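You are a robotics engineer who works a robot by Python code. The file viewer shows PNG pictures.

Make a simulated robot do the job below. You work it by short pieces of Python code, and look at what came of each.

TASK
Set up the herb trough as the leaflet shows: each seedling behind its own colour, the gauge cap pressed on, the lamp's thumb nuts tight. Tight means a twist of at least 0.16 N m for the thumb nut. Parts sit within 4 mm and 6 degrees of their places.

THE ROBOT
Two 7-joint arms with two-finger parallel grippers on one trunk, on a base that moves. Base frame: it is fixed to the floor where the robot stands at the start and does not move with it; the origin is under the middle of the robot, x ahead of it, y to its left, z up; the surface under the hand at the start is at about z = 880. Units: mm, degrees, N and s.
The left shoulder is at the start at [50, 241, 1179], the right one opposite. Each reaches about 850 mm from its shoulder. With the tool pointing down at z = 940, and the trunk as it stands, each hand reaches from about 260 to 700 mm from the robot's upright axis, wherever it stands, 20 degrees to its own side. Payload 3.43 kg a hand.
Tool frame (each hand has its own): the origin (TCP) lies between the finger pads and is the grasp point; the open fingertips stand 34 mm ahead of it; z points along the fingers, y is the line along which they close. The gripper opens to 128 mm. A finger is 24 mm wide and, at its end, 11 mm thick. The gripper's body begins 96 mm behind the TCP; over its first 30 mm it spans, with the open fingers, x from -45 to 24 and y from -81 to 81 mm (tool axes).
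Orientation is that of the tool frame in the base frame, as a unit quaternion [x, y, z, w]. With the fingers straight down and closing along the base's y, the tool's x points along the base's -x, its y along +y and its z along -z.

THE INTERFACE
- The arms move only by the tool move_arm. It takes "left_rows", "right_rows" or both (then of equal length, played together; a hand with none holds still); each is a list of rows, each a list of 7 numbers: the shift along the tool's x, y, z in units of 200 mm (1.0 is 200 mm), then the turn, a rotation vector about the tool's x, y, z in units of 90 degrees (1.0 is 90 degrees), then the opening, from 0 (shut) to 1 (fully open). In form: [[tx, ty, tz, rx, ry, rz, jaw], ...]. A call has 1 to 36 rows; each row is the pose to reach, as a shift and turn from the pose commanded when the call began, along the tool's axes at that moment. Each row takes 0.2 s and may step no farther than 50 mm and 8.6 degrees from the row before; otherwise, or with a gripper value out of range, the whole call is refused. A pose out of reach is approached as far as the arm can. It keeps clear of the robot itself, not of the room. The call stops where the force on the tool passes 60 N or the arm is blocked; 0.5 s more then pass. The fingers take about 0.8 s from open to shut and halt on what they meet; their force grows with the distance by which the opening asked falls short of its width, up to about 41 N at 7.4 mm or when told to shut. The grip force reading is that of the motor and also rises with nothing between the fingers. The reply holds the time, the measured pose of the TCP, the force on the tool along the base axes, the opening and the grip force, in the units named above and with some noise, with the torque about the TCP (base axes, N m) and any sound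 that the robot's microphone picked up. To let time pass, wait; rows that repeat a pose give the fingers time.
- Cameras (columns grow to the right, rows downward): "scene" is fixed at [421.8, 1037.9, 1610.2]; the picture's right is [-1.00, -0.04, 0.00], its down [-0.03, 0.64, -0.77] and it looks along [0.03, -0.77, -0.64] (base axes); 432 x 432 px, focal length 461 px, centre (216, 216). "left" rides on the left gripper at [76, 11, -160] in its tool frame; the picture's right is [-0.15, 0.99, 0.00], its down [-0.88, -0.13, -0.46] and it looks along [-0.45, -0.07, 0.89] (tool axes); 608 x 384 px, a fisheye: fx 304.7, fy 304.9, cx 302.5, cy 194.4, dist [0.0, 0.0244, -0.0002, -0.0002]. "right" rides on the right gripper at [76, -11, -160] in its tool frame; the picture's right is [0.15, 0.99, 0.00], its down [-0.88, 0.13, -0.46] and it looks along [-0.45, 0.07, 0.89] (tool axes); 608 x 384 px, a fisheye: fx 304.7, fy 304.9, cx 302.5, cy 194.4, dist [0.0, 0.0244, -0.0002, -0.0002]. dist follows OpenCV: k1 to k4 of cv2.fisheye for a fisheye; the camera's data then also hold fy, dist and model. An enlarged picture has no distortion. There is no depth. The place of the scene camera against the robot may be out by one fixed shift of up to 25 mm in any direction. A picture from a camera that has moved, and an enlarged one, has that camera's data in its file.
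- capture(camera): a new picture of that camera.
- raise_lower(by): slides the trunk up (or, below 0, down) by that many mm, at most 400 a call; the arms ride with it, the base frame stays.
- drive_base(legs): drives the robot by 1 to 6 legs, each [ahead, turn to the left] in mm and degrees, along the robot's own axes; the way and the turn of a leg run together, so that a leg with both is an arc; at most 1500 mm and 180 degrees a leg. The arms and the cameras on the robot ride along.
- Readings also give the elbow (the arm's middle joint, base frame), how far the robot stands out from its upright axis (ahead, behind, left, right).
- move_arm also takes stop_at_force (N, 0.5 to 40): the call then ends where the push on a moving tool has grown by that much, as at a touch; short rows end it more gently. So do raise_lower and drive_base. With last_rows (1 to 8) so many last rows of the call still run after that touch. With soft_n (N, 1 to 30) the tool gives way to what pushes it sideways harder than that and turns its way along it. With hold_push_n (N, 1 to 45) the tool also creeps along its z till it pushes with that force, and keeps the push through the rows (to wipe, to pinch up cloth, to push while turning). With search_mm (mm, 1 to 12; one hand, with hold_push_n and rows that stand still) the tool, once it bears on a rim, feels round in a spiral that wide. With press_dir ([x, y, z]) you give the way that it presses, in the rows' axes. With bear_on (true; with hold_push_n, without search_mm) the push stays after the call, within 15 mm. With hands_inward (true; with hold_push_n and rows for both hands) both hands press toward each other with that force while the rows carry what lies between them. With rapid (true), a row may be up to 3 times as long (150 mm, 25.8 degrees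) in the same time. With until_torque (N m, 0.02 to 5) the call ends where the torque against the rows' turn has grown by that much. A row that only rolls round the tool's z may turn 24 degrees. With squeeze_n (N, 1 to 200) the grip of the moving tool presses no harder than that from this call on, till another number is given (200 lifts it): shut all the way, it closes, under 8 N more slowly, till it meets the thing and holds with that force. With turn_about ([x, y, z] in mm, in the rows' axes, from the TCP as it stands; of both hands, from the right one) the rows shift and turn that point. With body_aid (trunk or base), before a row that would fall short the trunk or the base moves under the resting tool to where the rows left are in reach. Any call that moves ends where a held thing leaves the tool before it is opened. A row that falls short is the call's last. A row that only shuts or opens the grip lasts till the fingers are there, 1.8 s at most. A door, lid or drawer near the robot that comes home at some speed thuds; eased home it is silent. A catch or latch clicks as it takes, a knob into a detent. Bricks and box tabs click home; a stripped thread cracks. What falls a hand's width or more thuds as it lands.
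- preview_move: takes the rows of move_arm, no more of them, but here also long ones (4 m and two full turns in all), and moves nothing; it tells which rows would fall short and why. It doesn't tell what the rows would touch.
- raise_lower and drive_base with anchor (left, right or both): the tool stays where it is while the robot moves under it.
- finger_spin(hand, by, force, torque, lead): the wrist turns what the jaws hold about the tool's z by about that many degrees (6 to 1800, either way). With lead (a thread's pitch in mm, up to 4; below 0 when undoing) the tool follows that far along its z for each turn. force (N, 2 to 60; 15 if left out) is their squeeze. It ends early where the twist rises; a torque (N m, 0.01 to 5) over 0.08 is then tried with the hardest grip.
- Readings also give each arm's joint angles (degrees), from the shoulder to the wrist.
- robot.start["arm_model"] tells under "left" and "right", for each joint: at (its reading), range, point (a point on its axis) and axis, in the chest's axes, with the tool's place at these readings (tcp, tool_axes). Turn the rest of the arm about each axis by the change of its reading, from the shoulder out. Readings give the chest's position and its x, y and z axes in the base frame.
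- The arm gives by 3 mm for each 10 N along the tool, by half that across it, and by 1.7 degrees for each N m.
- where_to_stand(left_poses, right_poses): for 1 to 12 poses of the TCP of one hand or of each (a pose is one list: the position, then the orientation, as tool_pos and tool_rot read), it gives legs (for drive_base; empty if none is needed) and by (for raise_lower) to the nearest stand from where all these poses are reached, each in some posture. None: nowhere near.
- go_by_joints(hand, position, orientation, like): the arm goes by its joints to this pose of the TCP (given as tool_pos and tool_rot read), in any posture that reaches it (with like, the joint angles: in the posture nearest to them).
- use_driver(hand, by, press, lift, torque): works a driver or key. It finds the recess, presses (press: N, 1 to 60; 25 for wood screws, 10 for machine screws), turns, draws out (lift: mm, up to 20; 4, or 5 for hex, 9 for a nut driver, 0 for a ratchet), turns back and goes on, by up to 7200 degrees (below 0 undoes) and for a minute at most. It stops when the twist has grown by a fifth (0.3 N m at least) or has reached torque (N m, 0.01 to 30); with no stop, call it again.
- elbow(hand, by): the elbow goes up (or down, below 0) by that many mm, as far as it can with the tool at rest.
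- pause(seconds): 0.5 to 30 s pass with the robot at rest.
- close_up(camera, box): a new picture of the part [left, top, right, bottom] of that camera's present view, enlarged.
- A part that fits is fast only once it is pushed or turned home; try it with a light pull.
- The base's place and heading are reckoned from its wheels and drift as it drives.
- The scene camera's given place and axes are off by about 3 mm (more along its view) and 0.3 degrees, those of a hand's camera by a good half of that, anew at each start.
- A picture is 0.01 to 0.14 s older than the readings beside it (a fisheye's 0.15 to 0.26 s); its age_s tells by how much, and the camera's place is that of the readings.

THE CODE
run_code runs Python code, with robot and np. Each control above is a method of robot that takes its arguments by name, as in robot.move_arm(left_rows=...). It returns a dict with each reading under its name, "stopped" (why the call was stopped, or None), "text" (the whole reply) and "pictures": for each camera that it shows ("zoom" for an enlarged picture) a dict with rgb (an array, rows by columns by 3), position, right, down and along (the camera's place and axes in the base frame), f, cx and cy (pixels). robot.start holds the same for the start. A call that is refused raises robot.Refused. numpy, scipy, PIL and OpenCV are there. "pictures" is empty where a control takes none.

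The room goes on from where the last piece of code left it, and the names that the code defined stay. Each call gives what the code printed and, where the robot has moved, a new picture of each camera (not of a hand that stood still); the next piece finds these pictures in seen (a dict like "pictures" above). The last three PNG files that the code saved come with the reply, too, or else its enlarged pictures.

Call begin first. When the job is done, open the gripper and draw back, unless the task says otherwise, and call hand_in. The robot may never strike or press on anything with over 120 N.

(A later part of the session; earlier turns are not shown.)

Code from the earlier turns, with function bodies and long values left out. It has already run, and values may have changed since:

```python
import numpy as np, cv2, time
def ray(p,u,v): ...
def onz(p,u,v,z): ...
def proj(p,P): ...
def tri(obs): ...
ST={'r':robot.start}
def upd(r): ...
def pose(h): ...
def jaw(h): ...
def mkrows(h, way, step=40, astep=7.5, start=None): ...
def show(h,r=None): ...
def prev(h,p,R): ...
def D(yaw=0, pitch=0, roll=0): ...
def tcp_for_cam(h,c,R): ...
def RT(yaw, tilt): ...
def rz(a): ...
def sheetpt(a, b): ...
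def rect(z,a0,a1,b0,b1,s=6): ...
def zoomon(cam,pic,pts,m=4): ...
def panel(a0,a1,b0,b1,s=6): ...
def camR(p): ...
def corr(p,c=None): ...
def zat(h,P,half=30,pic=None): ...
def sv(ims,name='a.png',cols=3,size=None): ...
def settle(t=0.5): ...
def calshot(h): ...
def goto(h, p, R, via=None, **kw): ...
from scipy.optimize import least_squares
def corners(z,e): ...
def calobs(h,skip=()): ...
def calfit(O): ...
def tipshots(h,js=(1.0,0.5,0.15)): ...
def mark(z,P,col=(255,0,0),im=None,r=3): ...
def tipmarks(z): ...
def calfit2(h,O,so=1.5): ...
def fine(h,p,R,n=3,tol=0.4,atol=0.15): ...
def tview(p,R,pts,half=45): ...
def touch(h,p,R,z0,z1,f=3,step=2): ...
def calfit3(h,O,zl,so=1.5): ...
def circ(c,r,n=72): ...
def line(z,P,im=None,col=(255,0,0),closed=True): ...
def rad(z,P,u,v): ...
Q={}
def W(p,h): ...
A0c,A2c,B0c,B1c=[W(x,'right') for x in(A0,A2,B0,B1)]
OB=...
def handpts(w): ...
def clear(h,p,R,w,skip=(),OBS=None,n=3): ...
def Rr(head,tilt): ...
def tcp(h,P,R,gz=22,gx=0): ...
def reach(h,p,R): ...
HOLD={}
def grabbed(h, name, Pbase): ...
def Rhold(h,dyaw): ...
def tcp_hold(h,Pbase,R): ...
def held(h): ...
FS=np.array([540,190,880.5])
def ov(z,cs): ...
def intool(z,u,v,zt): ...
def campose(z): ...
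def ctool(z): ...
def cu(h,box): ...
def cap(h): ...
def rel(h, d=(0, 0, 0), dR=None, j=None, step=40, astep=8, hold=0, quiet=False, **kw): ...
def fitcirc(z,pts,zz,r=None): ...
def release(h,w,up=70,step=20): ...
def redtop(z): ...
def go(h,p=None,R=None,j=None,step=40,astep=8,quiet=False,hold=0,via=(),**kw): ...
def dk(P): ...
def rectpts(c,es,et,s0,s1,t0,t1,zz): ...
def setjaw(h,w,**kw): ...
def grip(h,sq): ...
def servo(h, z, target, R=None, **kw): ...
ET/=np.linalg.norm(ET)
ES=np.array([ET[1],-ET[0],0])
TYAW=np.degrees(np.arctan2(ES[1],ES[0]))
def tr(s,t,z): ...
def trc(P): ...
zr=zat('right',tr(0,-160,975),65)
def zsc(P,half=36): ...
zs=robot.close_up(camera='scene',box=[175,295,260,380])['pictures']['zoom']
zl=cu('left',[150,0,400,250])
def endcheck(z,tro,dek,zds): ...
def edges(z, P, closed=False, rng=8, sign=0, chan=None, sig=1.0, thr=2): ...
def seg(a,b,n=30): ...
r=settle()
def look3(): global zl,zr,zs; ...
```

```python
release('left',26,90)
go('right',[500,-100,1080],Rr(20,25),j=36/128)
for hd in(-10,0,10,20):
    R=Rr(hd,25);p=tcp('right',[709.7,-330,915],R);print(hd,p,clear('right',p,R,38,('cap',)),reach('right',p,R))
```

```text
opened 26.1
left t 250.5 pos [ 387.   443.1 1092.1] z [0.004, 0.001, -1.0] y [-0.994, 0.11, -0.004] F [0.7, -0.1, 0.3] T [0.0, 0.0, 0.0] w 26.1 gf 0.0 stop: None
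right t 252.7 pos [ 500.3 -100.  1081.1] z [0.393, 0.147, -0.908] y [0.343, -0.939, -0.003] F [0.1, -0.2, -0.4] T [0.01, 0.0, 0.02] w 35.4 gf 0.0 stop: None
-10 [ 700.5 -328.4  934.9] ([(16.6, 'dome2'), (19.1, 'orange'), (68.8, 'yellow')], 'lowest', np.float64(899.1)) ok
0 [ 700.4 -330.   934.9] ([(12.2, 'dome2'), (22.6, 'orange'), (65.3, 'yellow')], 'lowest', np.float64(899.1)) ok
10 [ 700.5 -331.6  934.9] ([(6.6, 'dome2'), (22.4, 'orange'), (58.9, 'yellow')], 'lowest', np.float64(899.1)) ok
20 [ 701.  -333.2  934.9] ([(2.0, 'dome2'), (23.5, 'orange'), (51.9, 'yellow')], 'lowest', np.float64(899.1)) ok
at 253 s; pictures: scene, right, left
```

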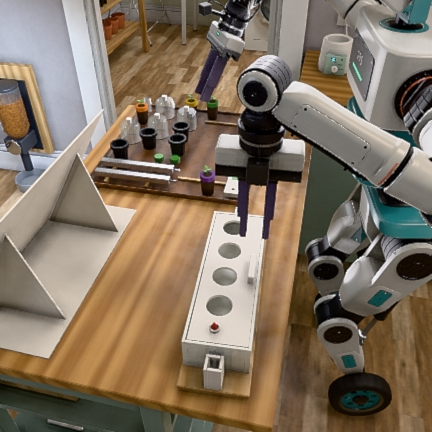

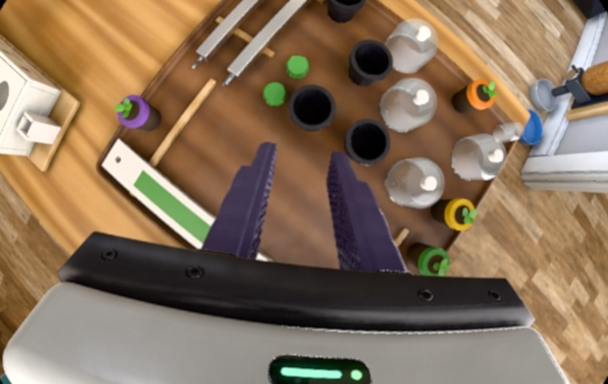

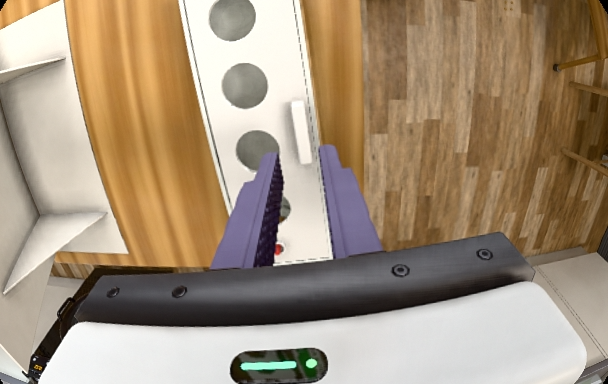

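```python
print('tray rim',tri([(A2c,549,22),(B1c,471,217)]))
def hoverR(name,P,head,w,tilt=25,gz=22,up=55):
    R=Rr(head,tilt);p=tcp('right',P,R,gz)
    print(clear('right',p,R,w,(name,)),reach('right',p,R))
    top=p.copy();top[2]=max(1030,p[2]+up)
    go('right',top,R,j=w/128,quiet=True,squeeze_n=200); go('right',p+[0,0,up],R,hold=1,quiet=True); settle()
    if abs(jaw('right')-w)>1.5: setjaw('right',w)
    show('right'); return R
def autocirc(z,c,r,rng=14,sign=0,chan=None,free=False,thr=2,arc=None):
    c=np.array(c,float)
    for it,rg in enumerate((rng,max(4,rng/2),4)):
        e,i=edges(z,circ(c,r),True,rg,sign,chan,thr=thr)
        P=np.array([onz(z,u,v,c[2])[:2] for u,v in e])
        if arc is not None:
            k=arc(P-c[:2]); P=P[k]
        if free: s=least_squares(lambda x:np.linalg.norm(P-x[:2],axis=1)-x[2],np.r_[c[:2],r],loss='cauchy',f_scale=.2); r=s.x[2]
        else: s=least_squares(lambda x:np.linalg.norm(P-x[:2],axis=1)-r,c[:2],loss='cauchy',f_scale=.2)
        c[:2]=s.x[:2]
    print('circle',c.round(2).tolist(),'r',round(r,2),'inliers',int((np.abs(s.fun)<.3).sum()),'/',len(P)); return c,r
R=hoverR('cap',[709.7,-330,917],-10,36,gz=23)
z=zat('right',[709.7,-330,905],32)
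c,r=autocirc(z,[709.7,-330,920],12,free=True)
sv([ov(z,[(c,r),([c[0],c[1],884],12,(255,0,0))])])
```

```text
tray rim (array([395.4, 148.3, 885.5]), array([0.5, 0.5]))
([(17.5, 'dome2'), (21.5, 'orange'), (70.5, 'yellow')], 'lowest', np.float64(902.0)) ok
right t 256.0 pos [ 699.9 -326.4  992.2] z [0.415, -0.077, -0.907] y [-0.17, -0.985, 0.005] F [-0.5, 0.3, 0.9] T [-0.02, -0.01, 0.0] w 35.4 gf 0.1 stop: None
circle [708.62, -329.95, 920.0] r 12.49 inliers 63 / 72
at 256 s; pictures: scene, right, a.png
```

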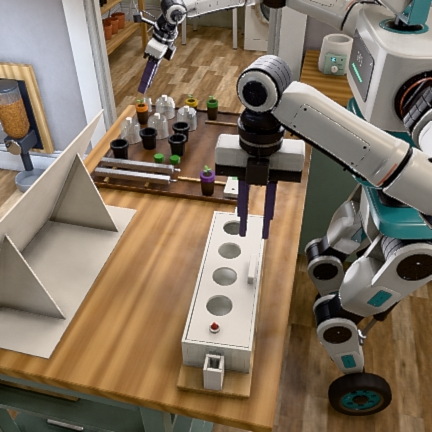

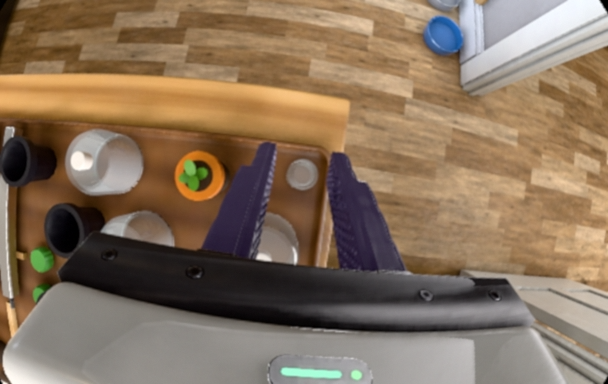

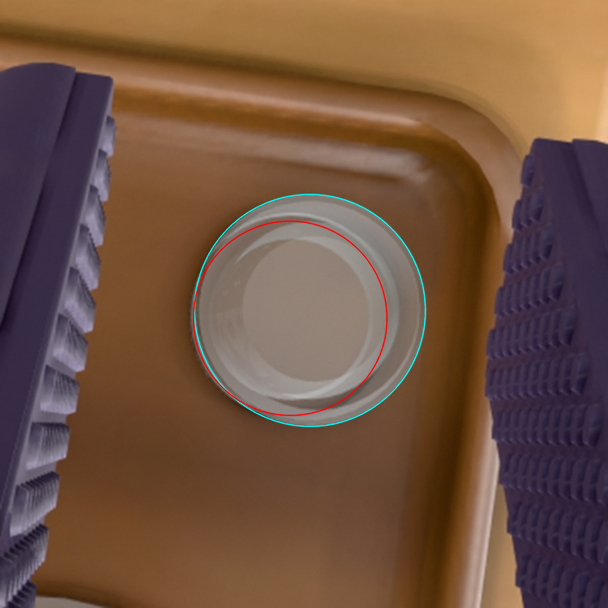

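```python
def takeR(name,z,c,zg,R,gz=22,sq=12,z0=884):
    P=np.array([c[0],c[1],zg]); p=tcp('right',P,R,gz)
    servo('right',z,p+[0,0,24],R,step=15,quiet=True)
    r=rel('right',[0,0,-24],step=6,stop_at_force=4,quiet=True)
    if r['stopped']: show('right'); raise Exception('touch on the way down')
    grip('right',sq)
    HOLD['right']=dict(name=name,pt=R.inv().apply(np.array([c[0],c[1],z0])-p),R=R,head=np.degrees(np.arctan2(*R.apply([0,0,1])[1::-1])))
    OB.pop(name,None)
def ferry(w,spot=None,zc=975,head=38):
    spot=FS if spot is None else spot
    H=HOLD['right']; rel('right',[0,0,zc-884],step=22,quiet=True)
    R=rz(head-H['head'])*H['R']
    go('right',tcp_hold('right',[spot[0],spot[1],zc],R),R,step=35,quiet=True); show('right')
    go('right',tcp_hold('right',spot+[0,0,8],R),R,step=22,hold=1,quiet=True)
    r=rel('right',[0,0,-16],step=1.5,stop_at_force=2.5,quiet=True); print('set down',held('right'),(r['stopped'] or 'NO TOUCH')[:30])
    if not r['stopped']: raise Exception('no touch')
    rel('right',j=w/128,quiet=True); setjaw('right',w)
    rel('right',[0,0,95],step=22,quiet=True)
    go('right',[540,-200,1080],Rr(0,20),quiet=True)
def hoverL(w,ztcp,yaw=None,spot=None):
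    spot=FS if spot is None else spot
    R=D(90+TYAW if yaw is None else yaw)
    go('left',[spot[0],spot[1],max(1085,ztcp)],R,j=w/128,quiet=True,squeeze_n=200)
    go('left',[spot[0],spot[1],ztcp],R,hold=1,quiet=True); settle()
    if abs(jaw('left')-w)>1.5: setjaw('left',w)
    show('left'); return R
takeR('cap',z,c,917,R,gz=23)
ferry(40)
R=hoverL(40,975)
z=zat('left',[540,190,905],32)
c,r=autocirc(z,[540,189,880.5],12.3,arc=lambda d:d[:,1]<2)
sv([z,ov(z,[(c,r),([c[0],c[1],917],12.3,(255,0,0)),([c[0],c[1],921.5],9,(255,0,0))])])
```

```text
right t 260.3 pos [ 697.7 -331.1  938.9] z [0.415, -0.072, -0.907] y [-0.173, -0.985, -0.002] F [-0.5, -0.2, -0.2] T [-0.01, 0.0, 0.02] w 23.0 gf 9.8 stop: None
right t 265.5 pos [ 533.1  182.5 1029.8] z [0.334, 0.261, -0.906] y [0.615, -0.789, -0.001] F [-0.9, -0.5, -0.5] T [0.01, 0.0, 0.0] w 23.0 gf 9.5 stop: None
set down [540.1 191.1 880.2] stopped in row 8 (right hand):
jaw right 40.2
left t 277.9 pos [541.1 190.2 971.9] z [-0.001, -0.001, -1.0] y [-0.993, 0.121, 0.001] F [-0.7, -0.2, -0.1] T [0.04, -0.03, -0.03] w 40.1 gf 0.1 stop: None
circle [541.13, 190.8, 880.5] r 12.3 inliers 33 / 39
at 278 s; pictures: scene, right, left, a.png
```

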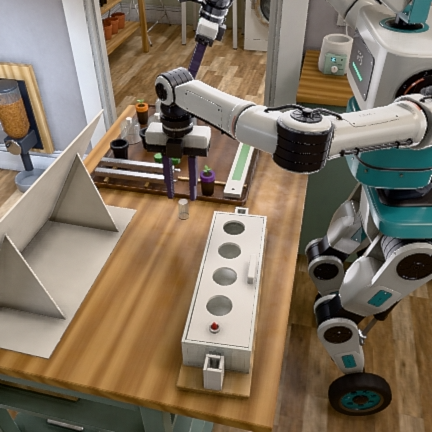

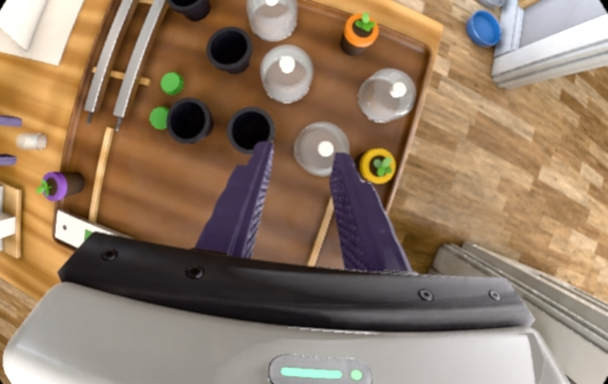

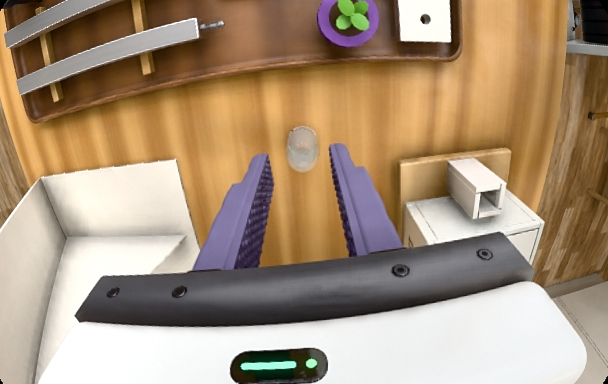

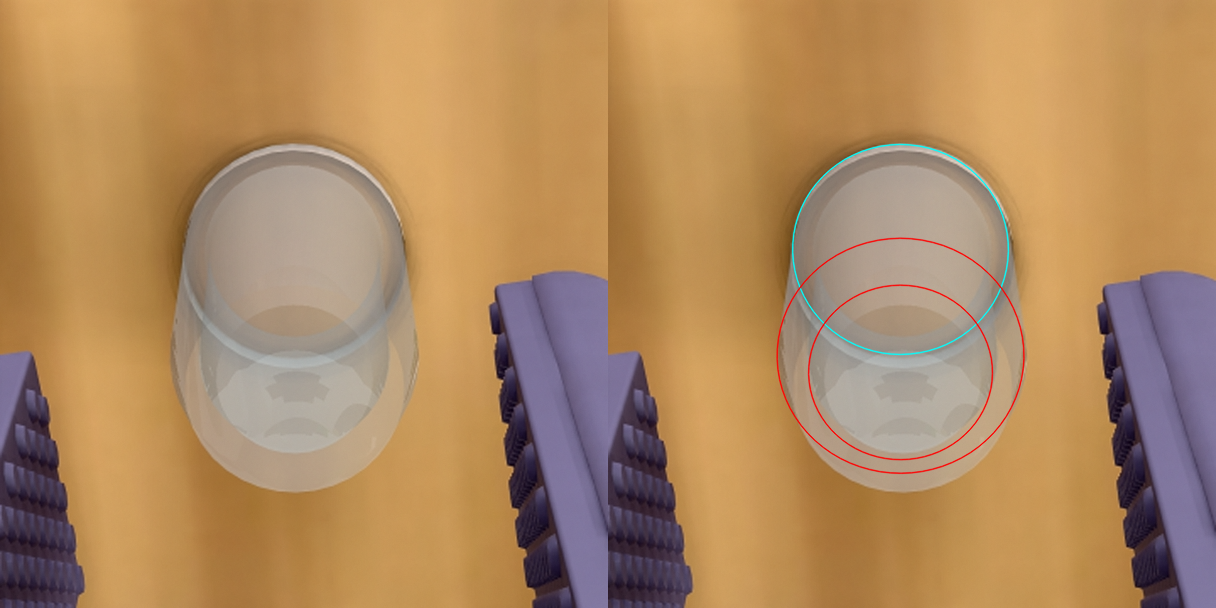

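```python
c,r=autocirc(z,c,12.6,arc=lambda d:d[:,1]<2,rng=6)
def takeL(name,z,c,ztip,R,sq,z0=880.5):
    p=np.array([c[0],c[1],ztip+34])
    servo('left',z,p+[0,0,20],R,step=15,quiet=True)
    r=rel('left',[0,0,-20],step=5,stop_at_force=4,quiet=True)
    if r['stopped']: show('left'); raise Exception('touch on the way down')
    grip('left',sq)
    HOLD['left']=dict(name=name,pt=np.array([0,0,p[2]-z0]),R=R)
takeL('cap',z,c,899,R,30)
zh=zat('left',held('left'),30)
rel('left',[0,0,125],step=25,quiet=True)
BOSS=tr(7.5,133.3,968)
R=D(90+TYAW)
go('left',tcp_hold('left',[BOSS[0],BOSS[1],1005],R),R,step=35,quiet=True)
go('left',tcp_hold('left',[BOSS[0],BOSS[1],995],R),R,step=10,hold=1); settle()
z=zat('left',held('left')-[0,0,8],28)
def heldz(z,dz=0,pt=None): p,R=z['tool']; return p+R.apply((HOLD[z['hand']]['pt'] if pt is None else np.array(pt))-[0,0,dz])
sv([ov(zh,[(heldz(zh),12.6)]),z,ov(z,[(heldz(z),12.6),(BOSS,9.5,(255,0,0))])])
```

```text
circle [541.08, 191.12, 880.5] r 12.6 inliers 33 / 39
left t 282.5 pos [540.6 191.  934.9] z [-0.001, -0.001, -1.0] y [-0.993, 0.121, 0.001] F [0.5, 0.7, 0.4] T [0.01, 0.02, 0.0] w 22.7 gf 24.8 stop: None
left t 287.4 pos [ 451.3  570.2 1045.5] z [-0.001, -0.001, -1.0] y [-0.993, 0.121, 0.001] F [-0.4, -0.7, -0.1] T [0.0, 0.03, 0.04] w 22.7 gf 24.7 stop: None
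at 288 s; pictures: scene, left, a.png
```

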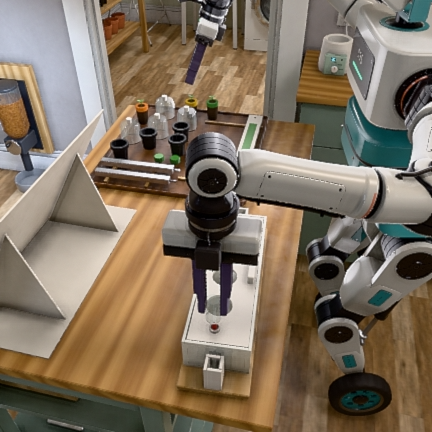

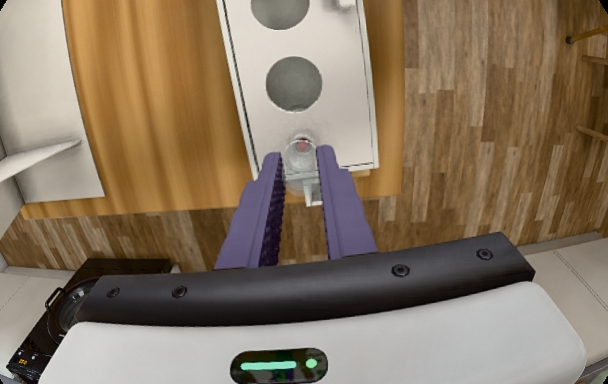

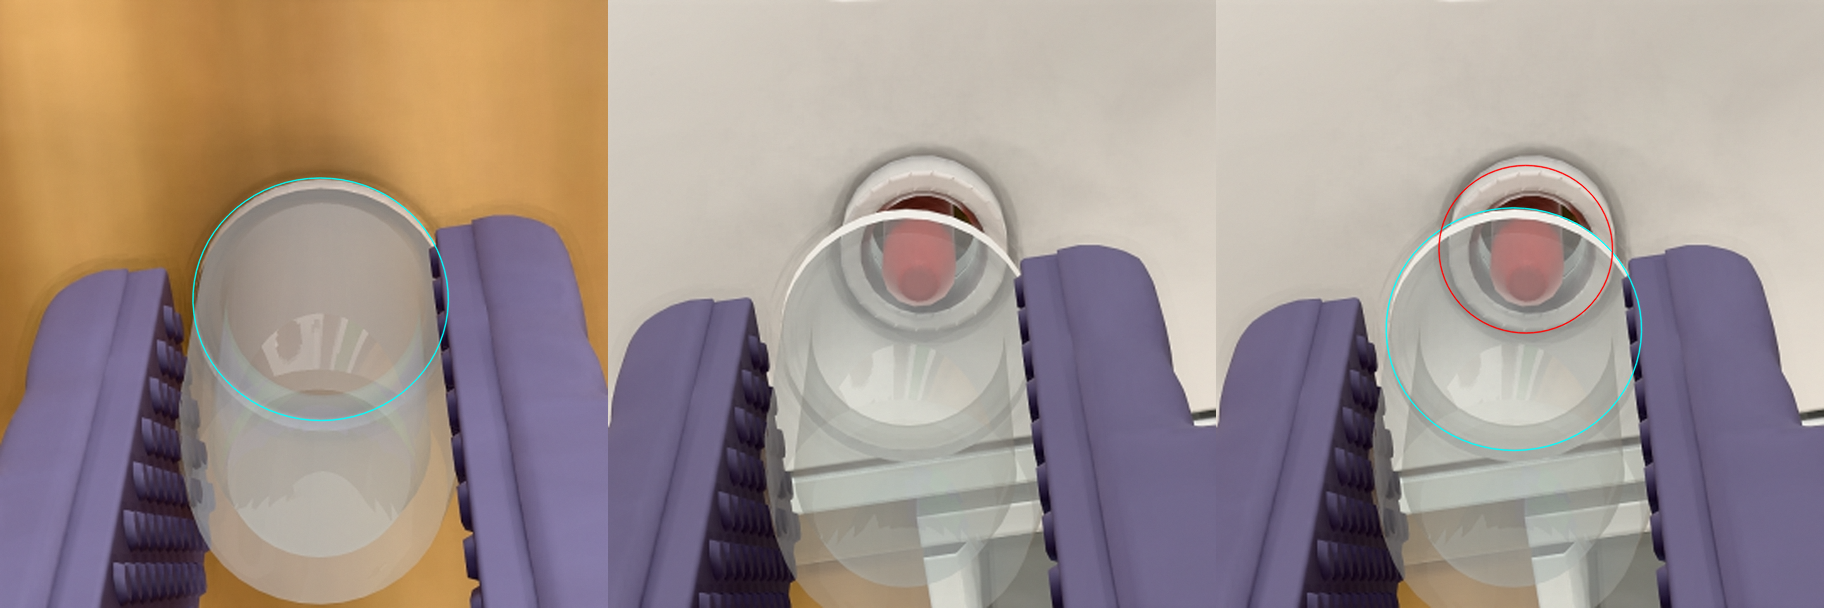

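```python
hz=heldz(z)
cb,rb=autocirc(z,hz,12.9,rng=8,free=True)
bc=fitcirc(z,[(232,251),(315,169),(398,251),(315,333)],968.5);print(bc,hz)
p,R_=z['tool'];HOLD['left']['pt']=R_.inv().apply(cb-p);print(HOLD['left']['pt'])
d=bc[0]-cb;d[2]=0;print(d)
rel('left',d+[0,0,-8],quiet=True,hold=1)
r=rel('left',[0,0,972-(hz[2]-8)],step=2,stop_at_force=2.5);settle()
z=zat('left',held('left'),24);print(heldz(z))
zs=robot.close_up(camera='scene',box=[178,290,250,362])['pictures']['zoom']
sv([z,ov(z,[(heldz(z),rb)]),cv2.resize(zs['rgb'],(608,608))])
```

```text
circle [451.08, 569.47, 995.29] r 12.48 inliers 62 / 71
(array([449.7, 570.2, 968.5]), np.float64(9.17923224213624), array([-0.1,  0.1, -0.1,  0.1])) [451.3 569.4 995.3]
[-0.1  0.2 52.5]
[-1.4  0.7  0. ]
left t 290.6 pos [ 449.9  570.9 1022.9] z [-0.001, -0.001, -1.0] y [-0.993, 0.121, 0.001] F [-0.3, 0.0, -0.5] T [0.03, 0.01, -0.01] w 22.7 gf 25.0 stop: None
[448.6 571.2 970.5]
at 291 s; pictures: scene, left, a.png
```

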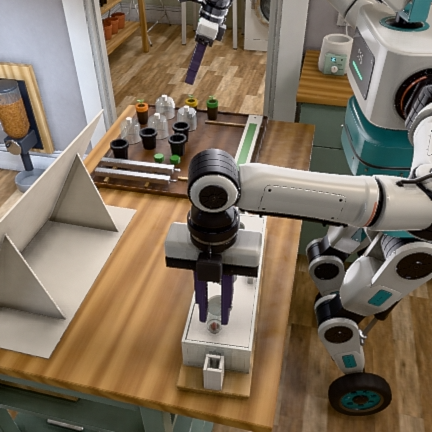

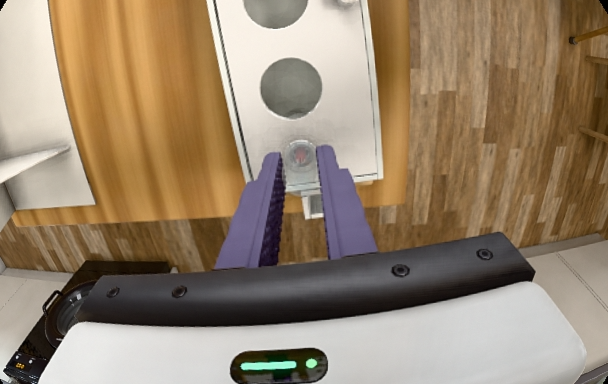

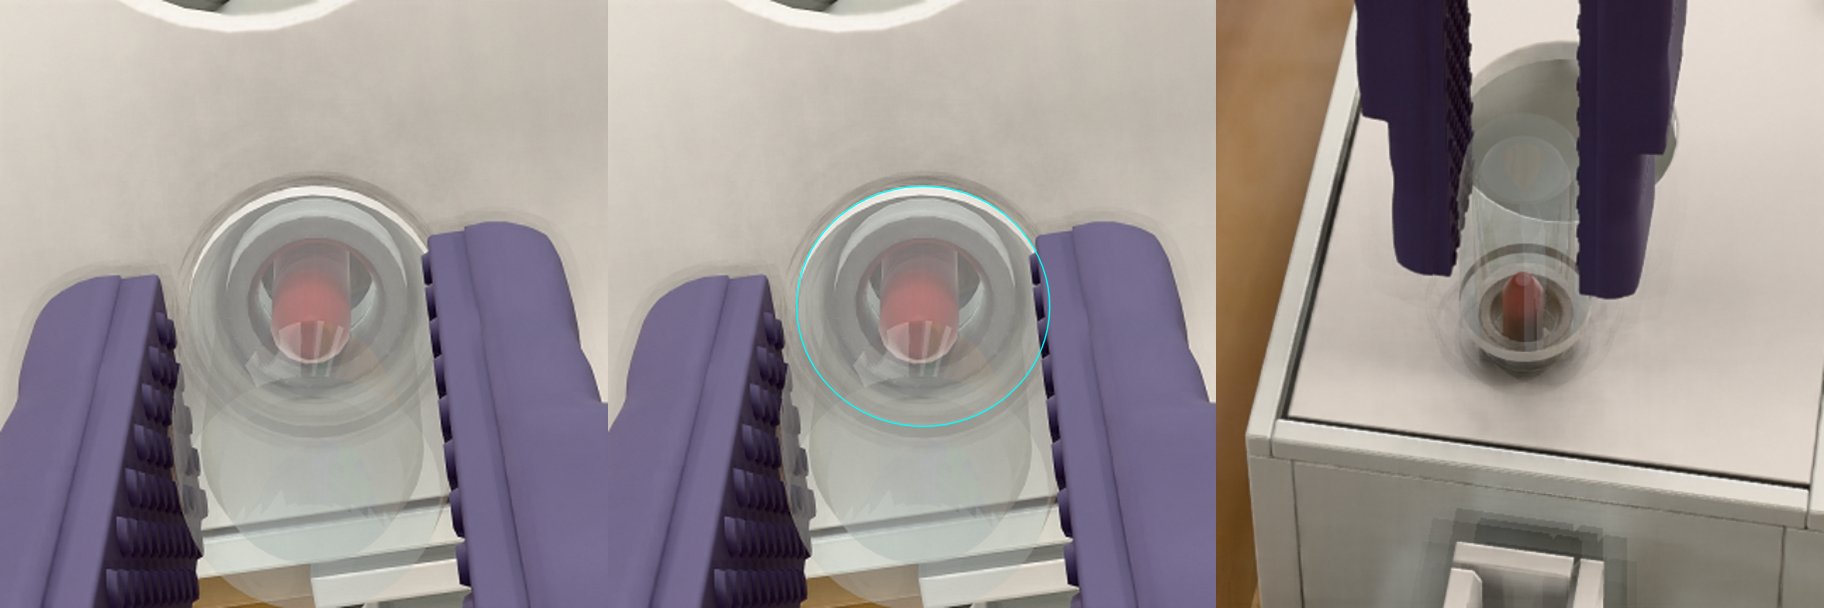

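```python
def extra(r):
    return [l for l in r['text'].split('\n') if any(w in l.lower() for w in('sound','click','thud','crack','heard','micro','stopped','felt','turn'))and 'joints allow' not in l]
r=rel('left',[0,0,-14],step=1,stop_at_force=5); print(extra(r),held('left'))
r=settle(); print(r['left_mean force'])
z=zat('left',held('left'),24)
zs=robot.close_up(camera='scene',box=[190,300,240,350])['pictures']['zoom']
sv([z,cv2.resize(zs['rgb'],(608,608))])
```

```text
left t 294.0 pos [ 449.5  570.5 1016.1] z [-0.001, -0.001, -1.0] y [-0.993, 0.121, 0.001] F [0.2, -0.2, -0.4] T [0.0, -0.01, 0.02] w 22.7 gf 24.7 stop: stopped in row 12 (left hand): the force on the tool changed by as much as was asked; the commanded pose now lies on the row's line, as far along as the tool got
["stopped in row 12 (left hand): the force on the tool changed by as much as was asked; the commanded pose now lies on the row's line, as far along as the tool got"] [449.2 570.5 963.6]
[0.06, 0.39, 0.17]
at 295 s; pictures: scene, left, a.png
```

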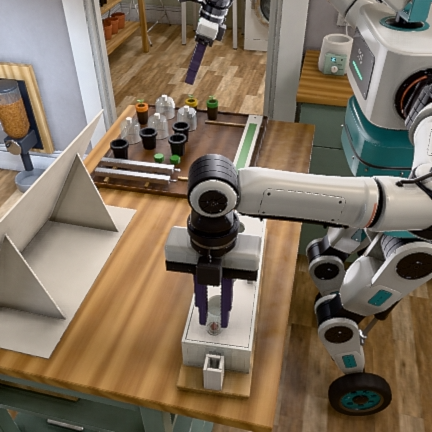

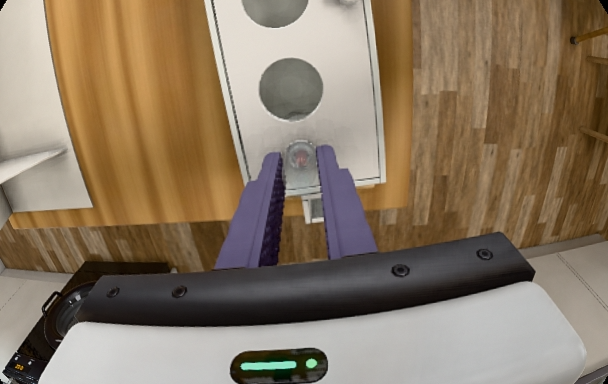

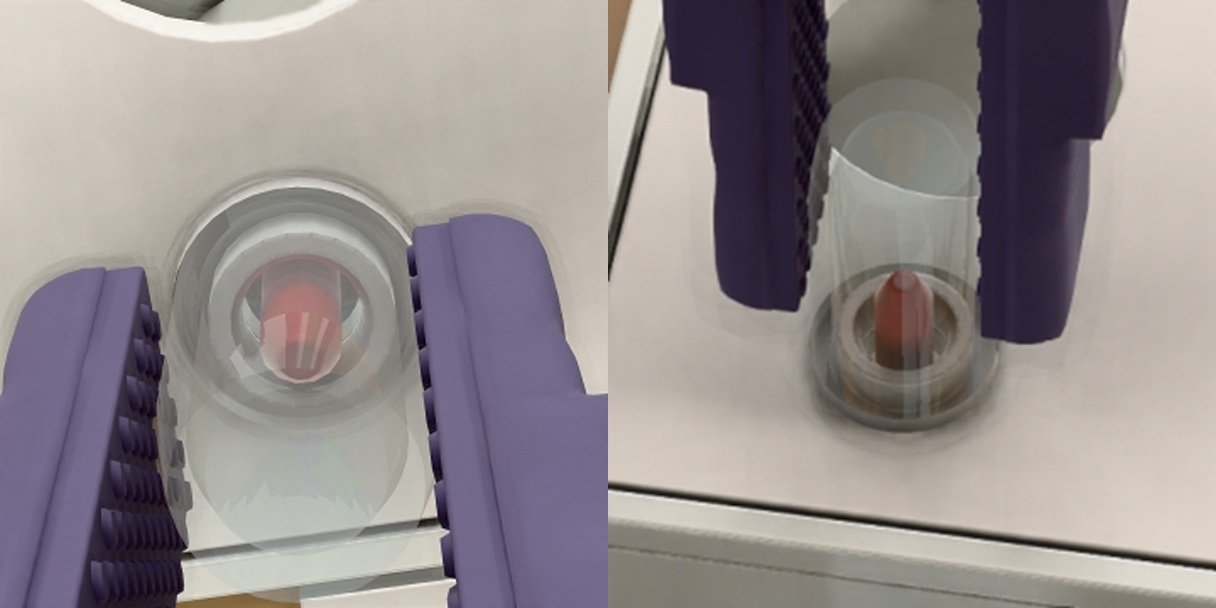

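```python
def deckrel(z):
    # height of the tool above the deck, from hole 4's apparent size
    c,r=autocirc(z,tr(8,84.5,962),23,rng=8,free=True); return r
zA=zat('left',tr(8,105,962),60)
r=rel('left',[0,0,-12],step=0.8,stop_at_force=20); print(extra(r),held('left')); print(r['text'][:600])
r=settle(); print(r['left_mean force'])
z=zat('left',held('left'),24); zB=zat('left',tr(8,105,962),60)
zs2=robot.close_up(camera='scene',box=[190,300,240,350])['pictures']['zoom']
sv([z,cv2.resize(zs2['rgb'],(608,608))])
```

```text
left t 297.7 pos [ 450.7  569.8 1015.2] z [0.001, 0.001, -1.0] y [-0.993, 0.121, -0.001] F [-0.7, 1.0, 4.9] T [0.03, 0.0, -0.04] w 22.7 gf 24.8 stop: stopped in row 13 (left hand): the force on the tool changed by as much as was asked; the commanded pose now lies on the row's line, as far along as the tool got
['heard: snap', "stopped in row 13 (left hand): the force on the tool changed by as much as was asked; the commanded pose now lies on the row's line, as far along as the tool got"] [450.6 570.  962.7]
time_s: 297.7
left_tool_pos: [450.7, 569.8, 1015.2]
left_tool_rot: [-0.663, 0.749, 0.0, 0.001]
left_ft_force: [-0.7, 1.0, 4.9]
left_torque: [0.03, 0.0, -0.04]
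left_grip_width: 22.7
left_gripper_force: 24.8
left_joint angles: [102.4, 73.4, -93.7, 70.0, -89.5, 98.9, -100.4]
left_elbow: [155.4, 528.8, 1206.7]
right_tool_pos: [542.7, -200.6, 1082.7]
right_tool_rot: [0.985, 0.0, 0.173, 0.004]
right_ft_force: [-0.2, -0.3, 0.2]
right_torque: [0.0, 0.04, -0.01]
right_grip_width: 40.2
right_gripper_force: 0.0
right_joint angles: [123.5, 39.6, -113.3, 97.8, -81.4, 74.7, 54.7]
right_elbow: [263.2, -425.7
[-0.04, 1.02, 4.49]
at 298 s; pictures: scene, a.png
```

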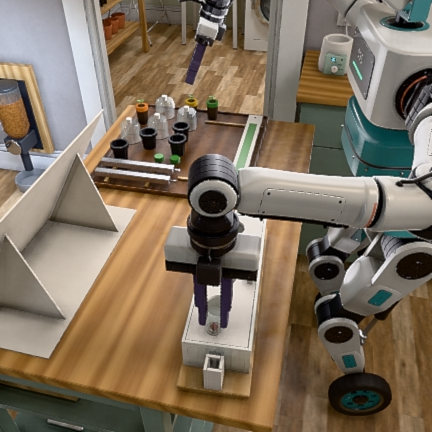

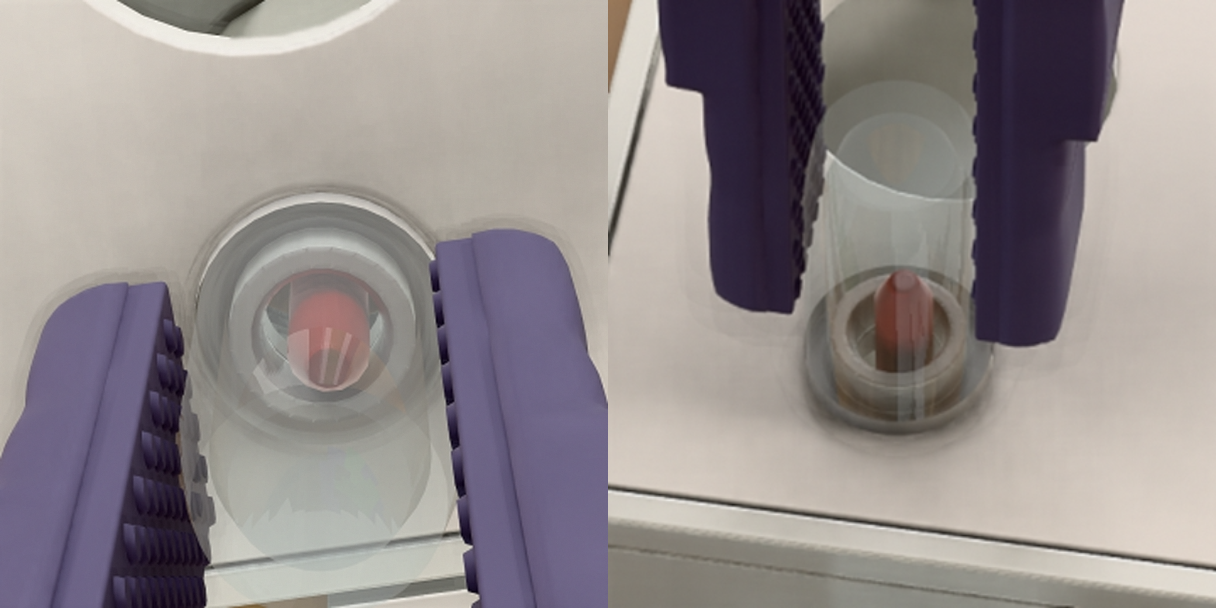

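```python
def upd(r):
    if 'left_tool_pos' in r: ST['r']=r
    for l in r['text'].split('\n'):
        if l.startswith('heard'): print('  >>',l)
    return r
release('left',40,75)
zs3=robot.close_up(camera='scene',box=[185,295,245,355])['pictures']['zoom']
go('left',[440,470,1110],D(90+TYAW),quiet=True)
def besthead(name,P,w,gz=22,tilt=25,heads=range(-50,61,10)):
    out=[]
    for hd in heads:
        R=Rr(hd,tilt);p=tcp('right',P,R,gz);cl=clear('right',p,R,w,(name,))[0][0]
        wr=p-R.apply([0,0,236]); out.append((hd,cl,round(float(np.linalg.norm(wr-[50,-241,1180])))))
    print(name,out)
for k in('pot1','pot2','pot3','pot4'): besthead(k,np.r_[Q[k][:2],923],61,gz=26)
go('right',[520,-110,1020],Rr(10,45),j=1.0); settle()
z=zat('right',np.r_[Q['pot3'][:2],910],45); zp=z
sv([cv2.resize(zs3['rgb'],(608,608)),z])
```

```text
opened 39.8
left t 301.0 pos [ 449.2  569.4 1089.1] z [0.0, 0.0, -1.0] y [-0.993, 0.121, 0.0] F [0.2, 0.3, 0.4] T [-0.01, 0.0, 0.0] w 39.8 gf 0.0 stop: None
pot1 [(-50, (14.2, 'pot2'), 527), (-40, (8.2, 'pot2'), 508), (-30, (4.2, 'pot2'), 491), (-20, (3.2, 'pot2'), 476), (-10, (4.8, 'pot2'), 464), (0, (0.5, 'pot2'), 455), (10, (-0.2, 'pot2'), 450), (20, (-0.2, 'pot2'), 449), (30, (0.5, 'pot2'), 453), (40, (7.2, 'pot2'), 460), (50, (14.8, 'pot2'), 471), (60, (18.3, 'pot3'), 485)]
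pot2 [(-50, (10.6, 'pot1'), 493), (-40, (3.2, 'pot1'), 475), (-30, (-0.2, 'pot1'), 460), (-20, (-0.2, 'pot1'), 447), (-10, (-0.2, 'pot1'), 437), (0, (-1.1, 'dome1'), 431), (10, (-1.2, 'dome1'), 429), (20, (-0.2, 'dome1'), 431), (30, (4.8, 'dome1'), 437), (40, (3.3, 'dome3'), 447), (50, (1.9, 'dome3'), 460), (60, (2.0, 'dome3'), 476)]
pot3 [(-50, (-0.1, 'dome3'), 589), (-40, (-3.8, 'dome3'), 572), (-30, (-4.3, 'dome3'), 556), (-20, (-2.6, 'dome3'), 542), (-10, (-4.4, 'dome3'), 532), (0, (-6.4, 'dome3'), 525), (10, (-6.4, 'dome3'), 522), (20, (-2.5, 'dome3'), 524), (30, (-1.2, 'dome4'), 529), (40, (-2.5, 'dome4'), 538), (50, (-0.9, 'dome4'), 550), (60, (-2.1, 'dome4'), 565)]
pot4 [(-50, (21.8, 'pot3'), 679), (-40, (19.9, 'pot3'), 661), (-30, (17.8, 'pot3'), 644), (-20, (18.7, 'pot3'), 630), (-10, (22.3, 'pot3'), 619), (0, (23.5, 'dome4'), 611), (10, (21.3, 'dome4'), 607), (20, (21.4, 'dome4'), 606), (30, (24.1, 'dome4'), 610), (40, (29.0, 'dome4'), 617), (50, (35.6, 'dome4'), 628), (60, (43.0, 'dome4'), 642)]
right t 303.4 pos [ 521.7 -109.4 1018.8] z [0.698, 0.12, -0.706] y [0.172, -0.985, 0.002] F [0.3, -0.1, -1.0] T [0.01, -0.02, -0.02] w 127.6 gf 0.1 stop: None
at 304 s; pictures: scene, right, left, a.png
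```

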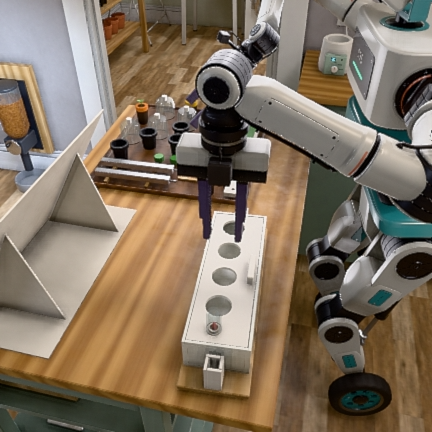

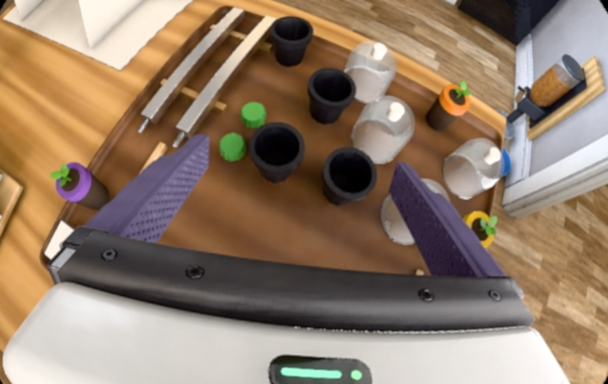

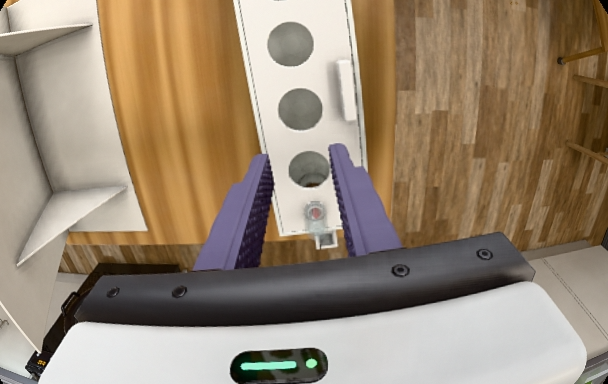

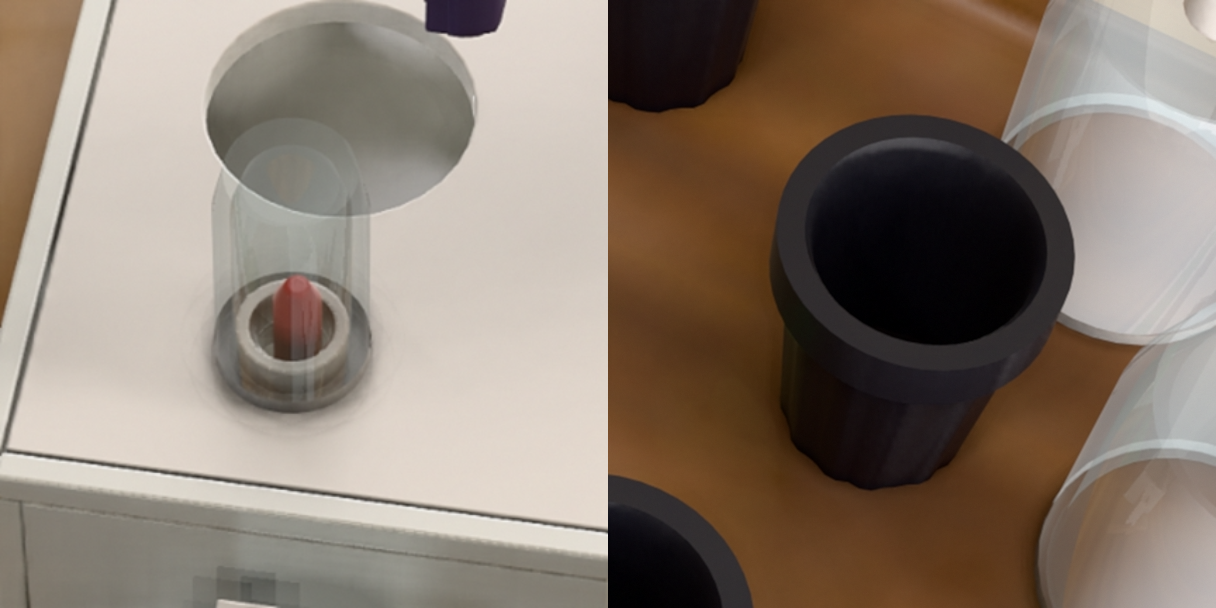

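```python
z=zp
rimpx=[(168,245),(200,160),(300,115),(400,142),(465,250),(425,333),(320,369),(210,325)]
for zz in(925,929,933): print(fitcirc(z,rimpx,zz)[:2])
print('bottom',fitcirc(z,[(175,410),(188,448),(215,470),(262,489),(325,476),(350,455)],884)[:2])
for zz in(917,919,921,923): print('collar',fitcirc(z,[(162,275),(185,335),(250,390),(320,402),(400,380),(440,335)],zz,25)[0])
R=hoverR('pot1',np.r_[Q['pot1'][:2],925],55,62,gz=24,up=50)
z=zat('right',np.r_[Q['pot1'][:2],929],45)
c,r=autocirc(z,np.r_[Q['pot1'][:2],929],25,rng=16,free=True,chan=[1,0,-1])
sv([ov(z,[(c,r)])])
```

```text
(array([ 676.5, -109.6,  925. ]), np.float64(26.23630189550088))
(array([ 673.1, -109.6,  929. ]), np.float64(25.828119024248938))
(array([ 669.8, -109.6,  933. ]), np.float64(25.41993615293544))
bottom (array([ 669.7, -109.9,  884. ]), np.float64(18.568920091585795))
collar [ 673.5 -109.8  917. ]
collar [ 672.1 -109.7  919. ]
collar [ 670.8 -109.7  921. ]
collar [ 669.4 -109.6  923. ]
([(18.4, 'pot3'), (18.9, 'pot2'), (25.1, 'nut1')], 'lowest', np.float64(910.9)) ok
right t 307.1 pos [580.5 -84.9 999.1] z [0.243, 0.342, -0.908] y [0.818, -0.576, 0.002] F [-0.5, -0.6, 0.2] T [0.01, 0.01, 0.0] w 61.5 gf 0.0 stop: None
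circle [582.18, -76.67, 929.0] r 25.96 inliers 72 / 72
at 307 s; pictures: scene, right, a.png
```

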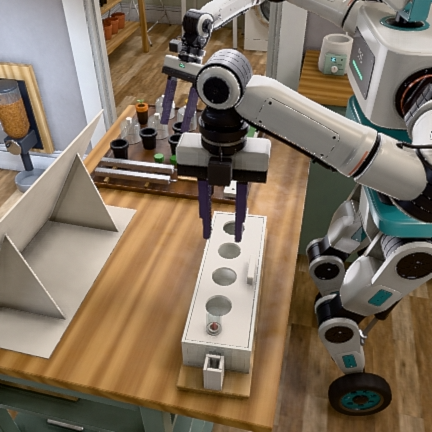

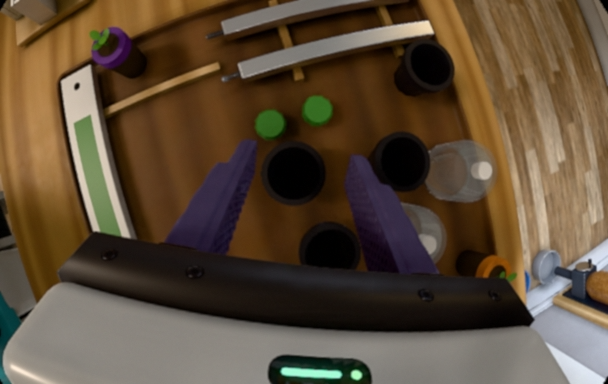

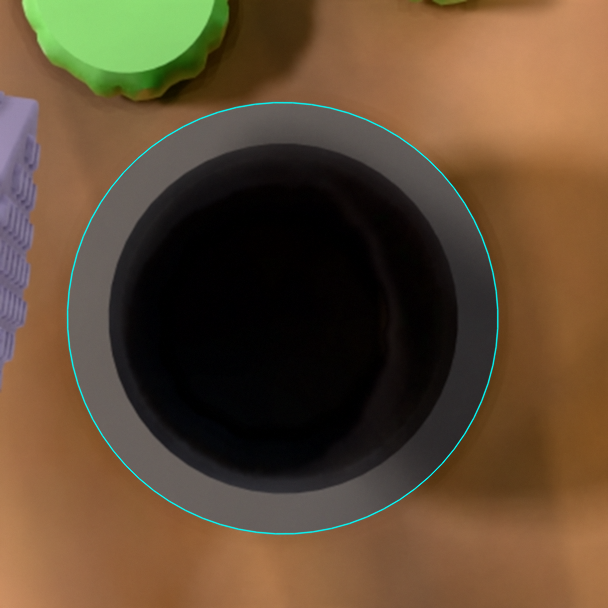

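```python
for k in('pot1','pot2','pot3','pot4'): OB[k]=[OB[k][0][:2]+(25.5,933)]
takeR('pot1',z,c,928,R,gz=22)
ferry(64,head=45)
R=hoverL(62,985,yaw=180+TYAW)
z=zat('left',[540,190,929.5],45)
c,r=autocirc(z,[540,190,929.5],25.5,rng=25,free=True,chan=[1,0,0],arc=lambda d:d[:,0]<5)
ci,ri=autocirc(z,c,20.6,rng=8,free=True)
sv([ov(z,[(c,r),(ci,ri,(255,0,0))])])
```

```text
right t 311.2 pos [574.9 -85.6 947.2] z [0.239, 0.351, -0.905] y [0.824, -0.567, -0.002] F [0.4, -0.6, 0.2] T [-0.01, 0.01, 0.0] w 50.3 gf 10.9 stop: None
right t 314.7 pos [ 533.2  183.  1038. ] z [0.3, 0.297, -0.907] y [0.706, -0.708, 0.001] F [1.0, -0.2, 0.1] T [0.01, 0.03, -0.01] w 50.3 gf 10.8 stop: None
set down [540.7 188.2 878.9] stopped in row 9 (right hand):
jaw right 63.8
left t 327.8 pos [540.6 189.7 984.9] z [0.004, 0.004, -1.0] y [-0.116, -0.993, -0.004] F [0.7, 0.1, 0.6] T [-0.02, -0.01, -0.01] w 61.7 gf 0.0 stop: None
circle [540.94, 188.31, 929.5] r 25.36 inliers 41 / 41
circle [540.9, 188.33, 929.5] r 20.57 inliers 63 / 63
at 328 s; pictures: scene, right, left, a.png
```

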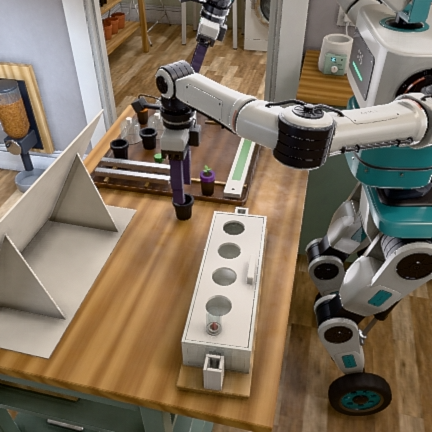

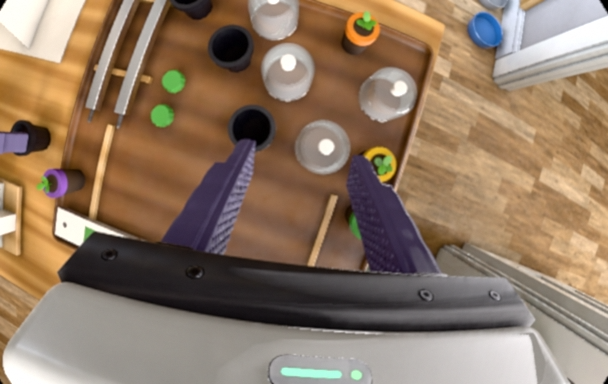

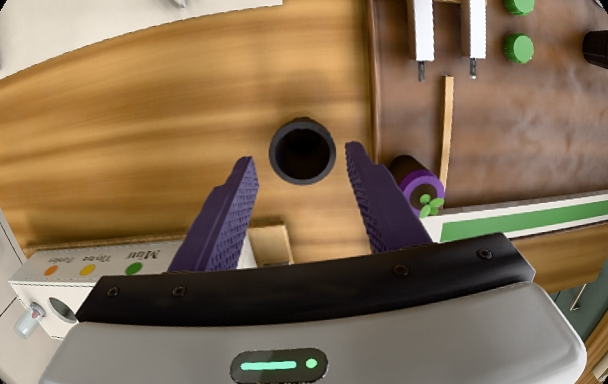

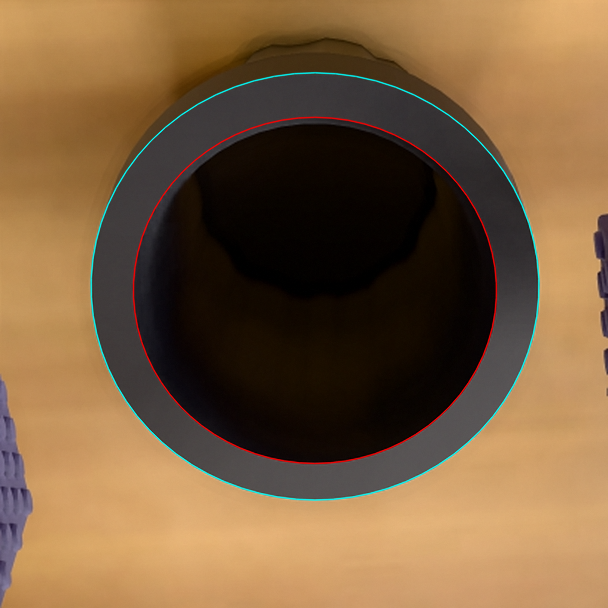

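```python
HT=[-119.3,-51.3,16.5,84.4]; HS=8.0
def carryL(s,t,zb,zc,R):
    h=held('left'); rel('left',[0,0,zc-h[2]],step=25,quiet=True)
    P=tr(s,t,zc); go('left',tcp_hold('left',P,R),R,step=35,quiet=True)
    go('left',tcp_hold('left',tr(s,t,zb),R),R,step=15,hold=1,quiet=True); settle(); show('left')
def holefit(z,k,arc=None,rng=14):
    return autocirc(z,tr(HS,HT[k],962),22.9,rng=rng,arc=arc)[0]
takeL('pot',z,ci,921.8,R,12)
carryL(HS,HT[2],1005,1015,R)
z=zat('left',tr(HS,HT[2],985),62)
rim=heldz(z,49); cr,rr=autocirc(z,rim,20.6,rng=10,free=True)
hc=holefit(z,2,arc=lambda d:d@ES>8)
print('rim',trc(cr),'hole',trc(hc),'tool',trc(z['tool'][0]),z['tool'][1].apply([0,0,1]).round(3).tolist())
sv([ov(z,[(cr,rr),(hc,22.9,(255,0,0)),(heldz(z),18.5,(0,255,0))])])
```

```text
left t 331.4 pos [541.8 188.5 955.2] z [-0.006, 0.002, -1.0] y [-0.116, -0.993, -0.002] F [-0.1, 0.3, 3.0] T [-0.03, 0.01, 0.0] w 50.1 gf 9.9 stop: None
left t 336.5 pos [ 436.9  453.5 1080. ] z [-0.002, 0.0, -1.0] y [-0.116, -0.993, 0.0] F [-1.1, 0.5, -0.4] T [0.02, -0.01, 0.02] w 50.1 gf 10.4 stop: None
circle [435.24, 453.19, 1053.79] r 20.55 inliers 52 / 65
Traceback (most recent call last):
  File "code66", line 12, in <module>
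    hc=holefit(z,2,arc=lambda d:d@ES>8)
  File "code66", line 7, in holefit
    return autocirc(z,tr(HS,HT[k],962),22.9,rng=rng,arc=arc)[0]
           ~~~~~~~~^^^^^^^^^^^^^^^^^^^^^^^^^^^^^^^^^^^^^^^^^
  File "code57", line 15, in autocirc
    k=arc(P-c[:2]); P=P[k]
  File "code66", line 12, in <lambda>
    hc=holefit(z,2,arc=lambda d:d@ES>8)
                                ~^~~
ValueError: matmul: Input operand 1 has a mismatch in its core dimension 0, with gufunc signature (n?,k),(k,m?)->(n?,m?) (size 3 is different from 2)
at 336 s; pictures: scene, left, 573_zoom.png
```

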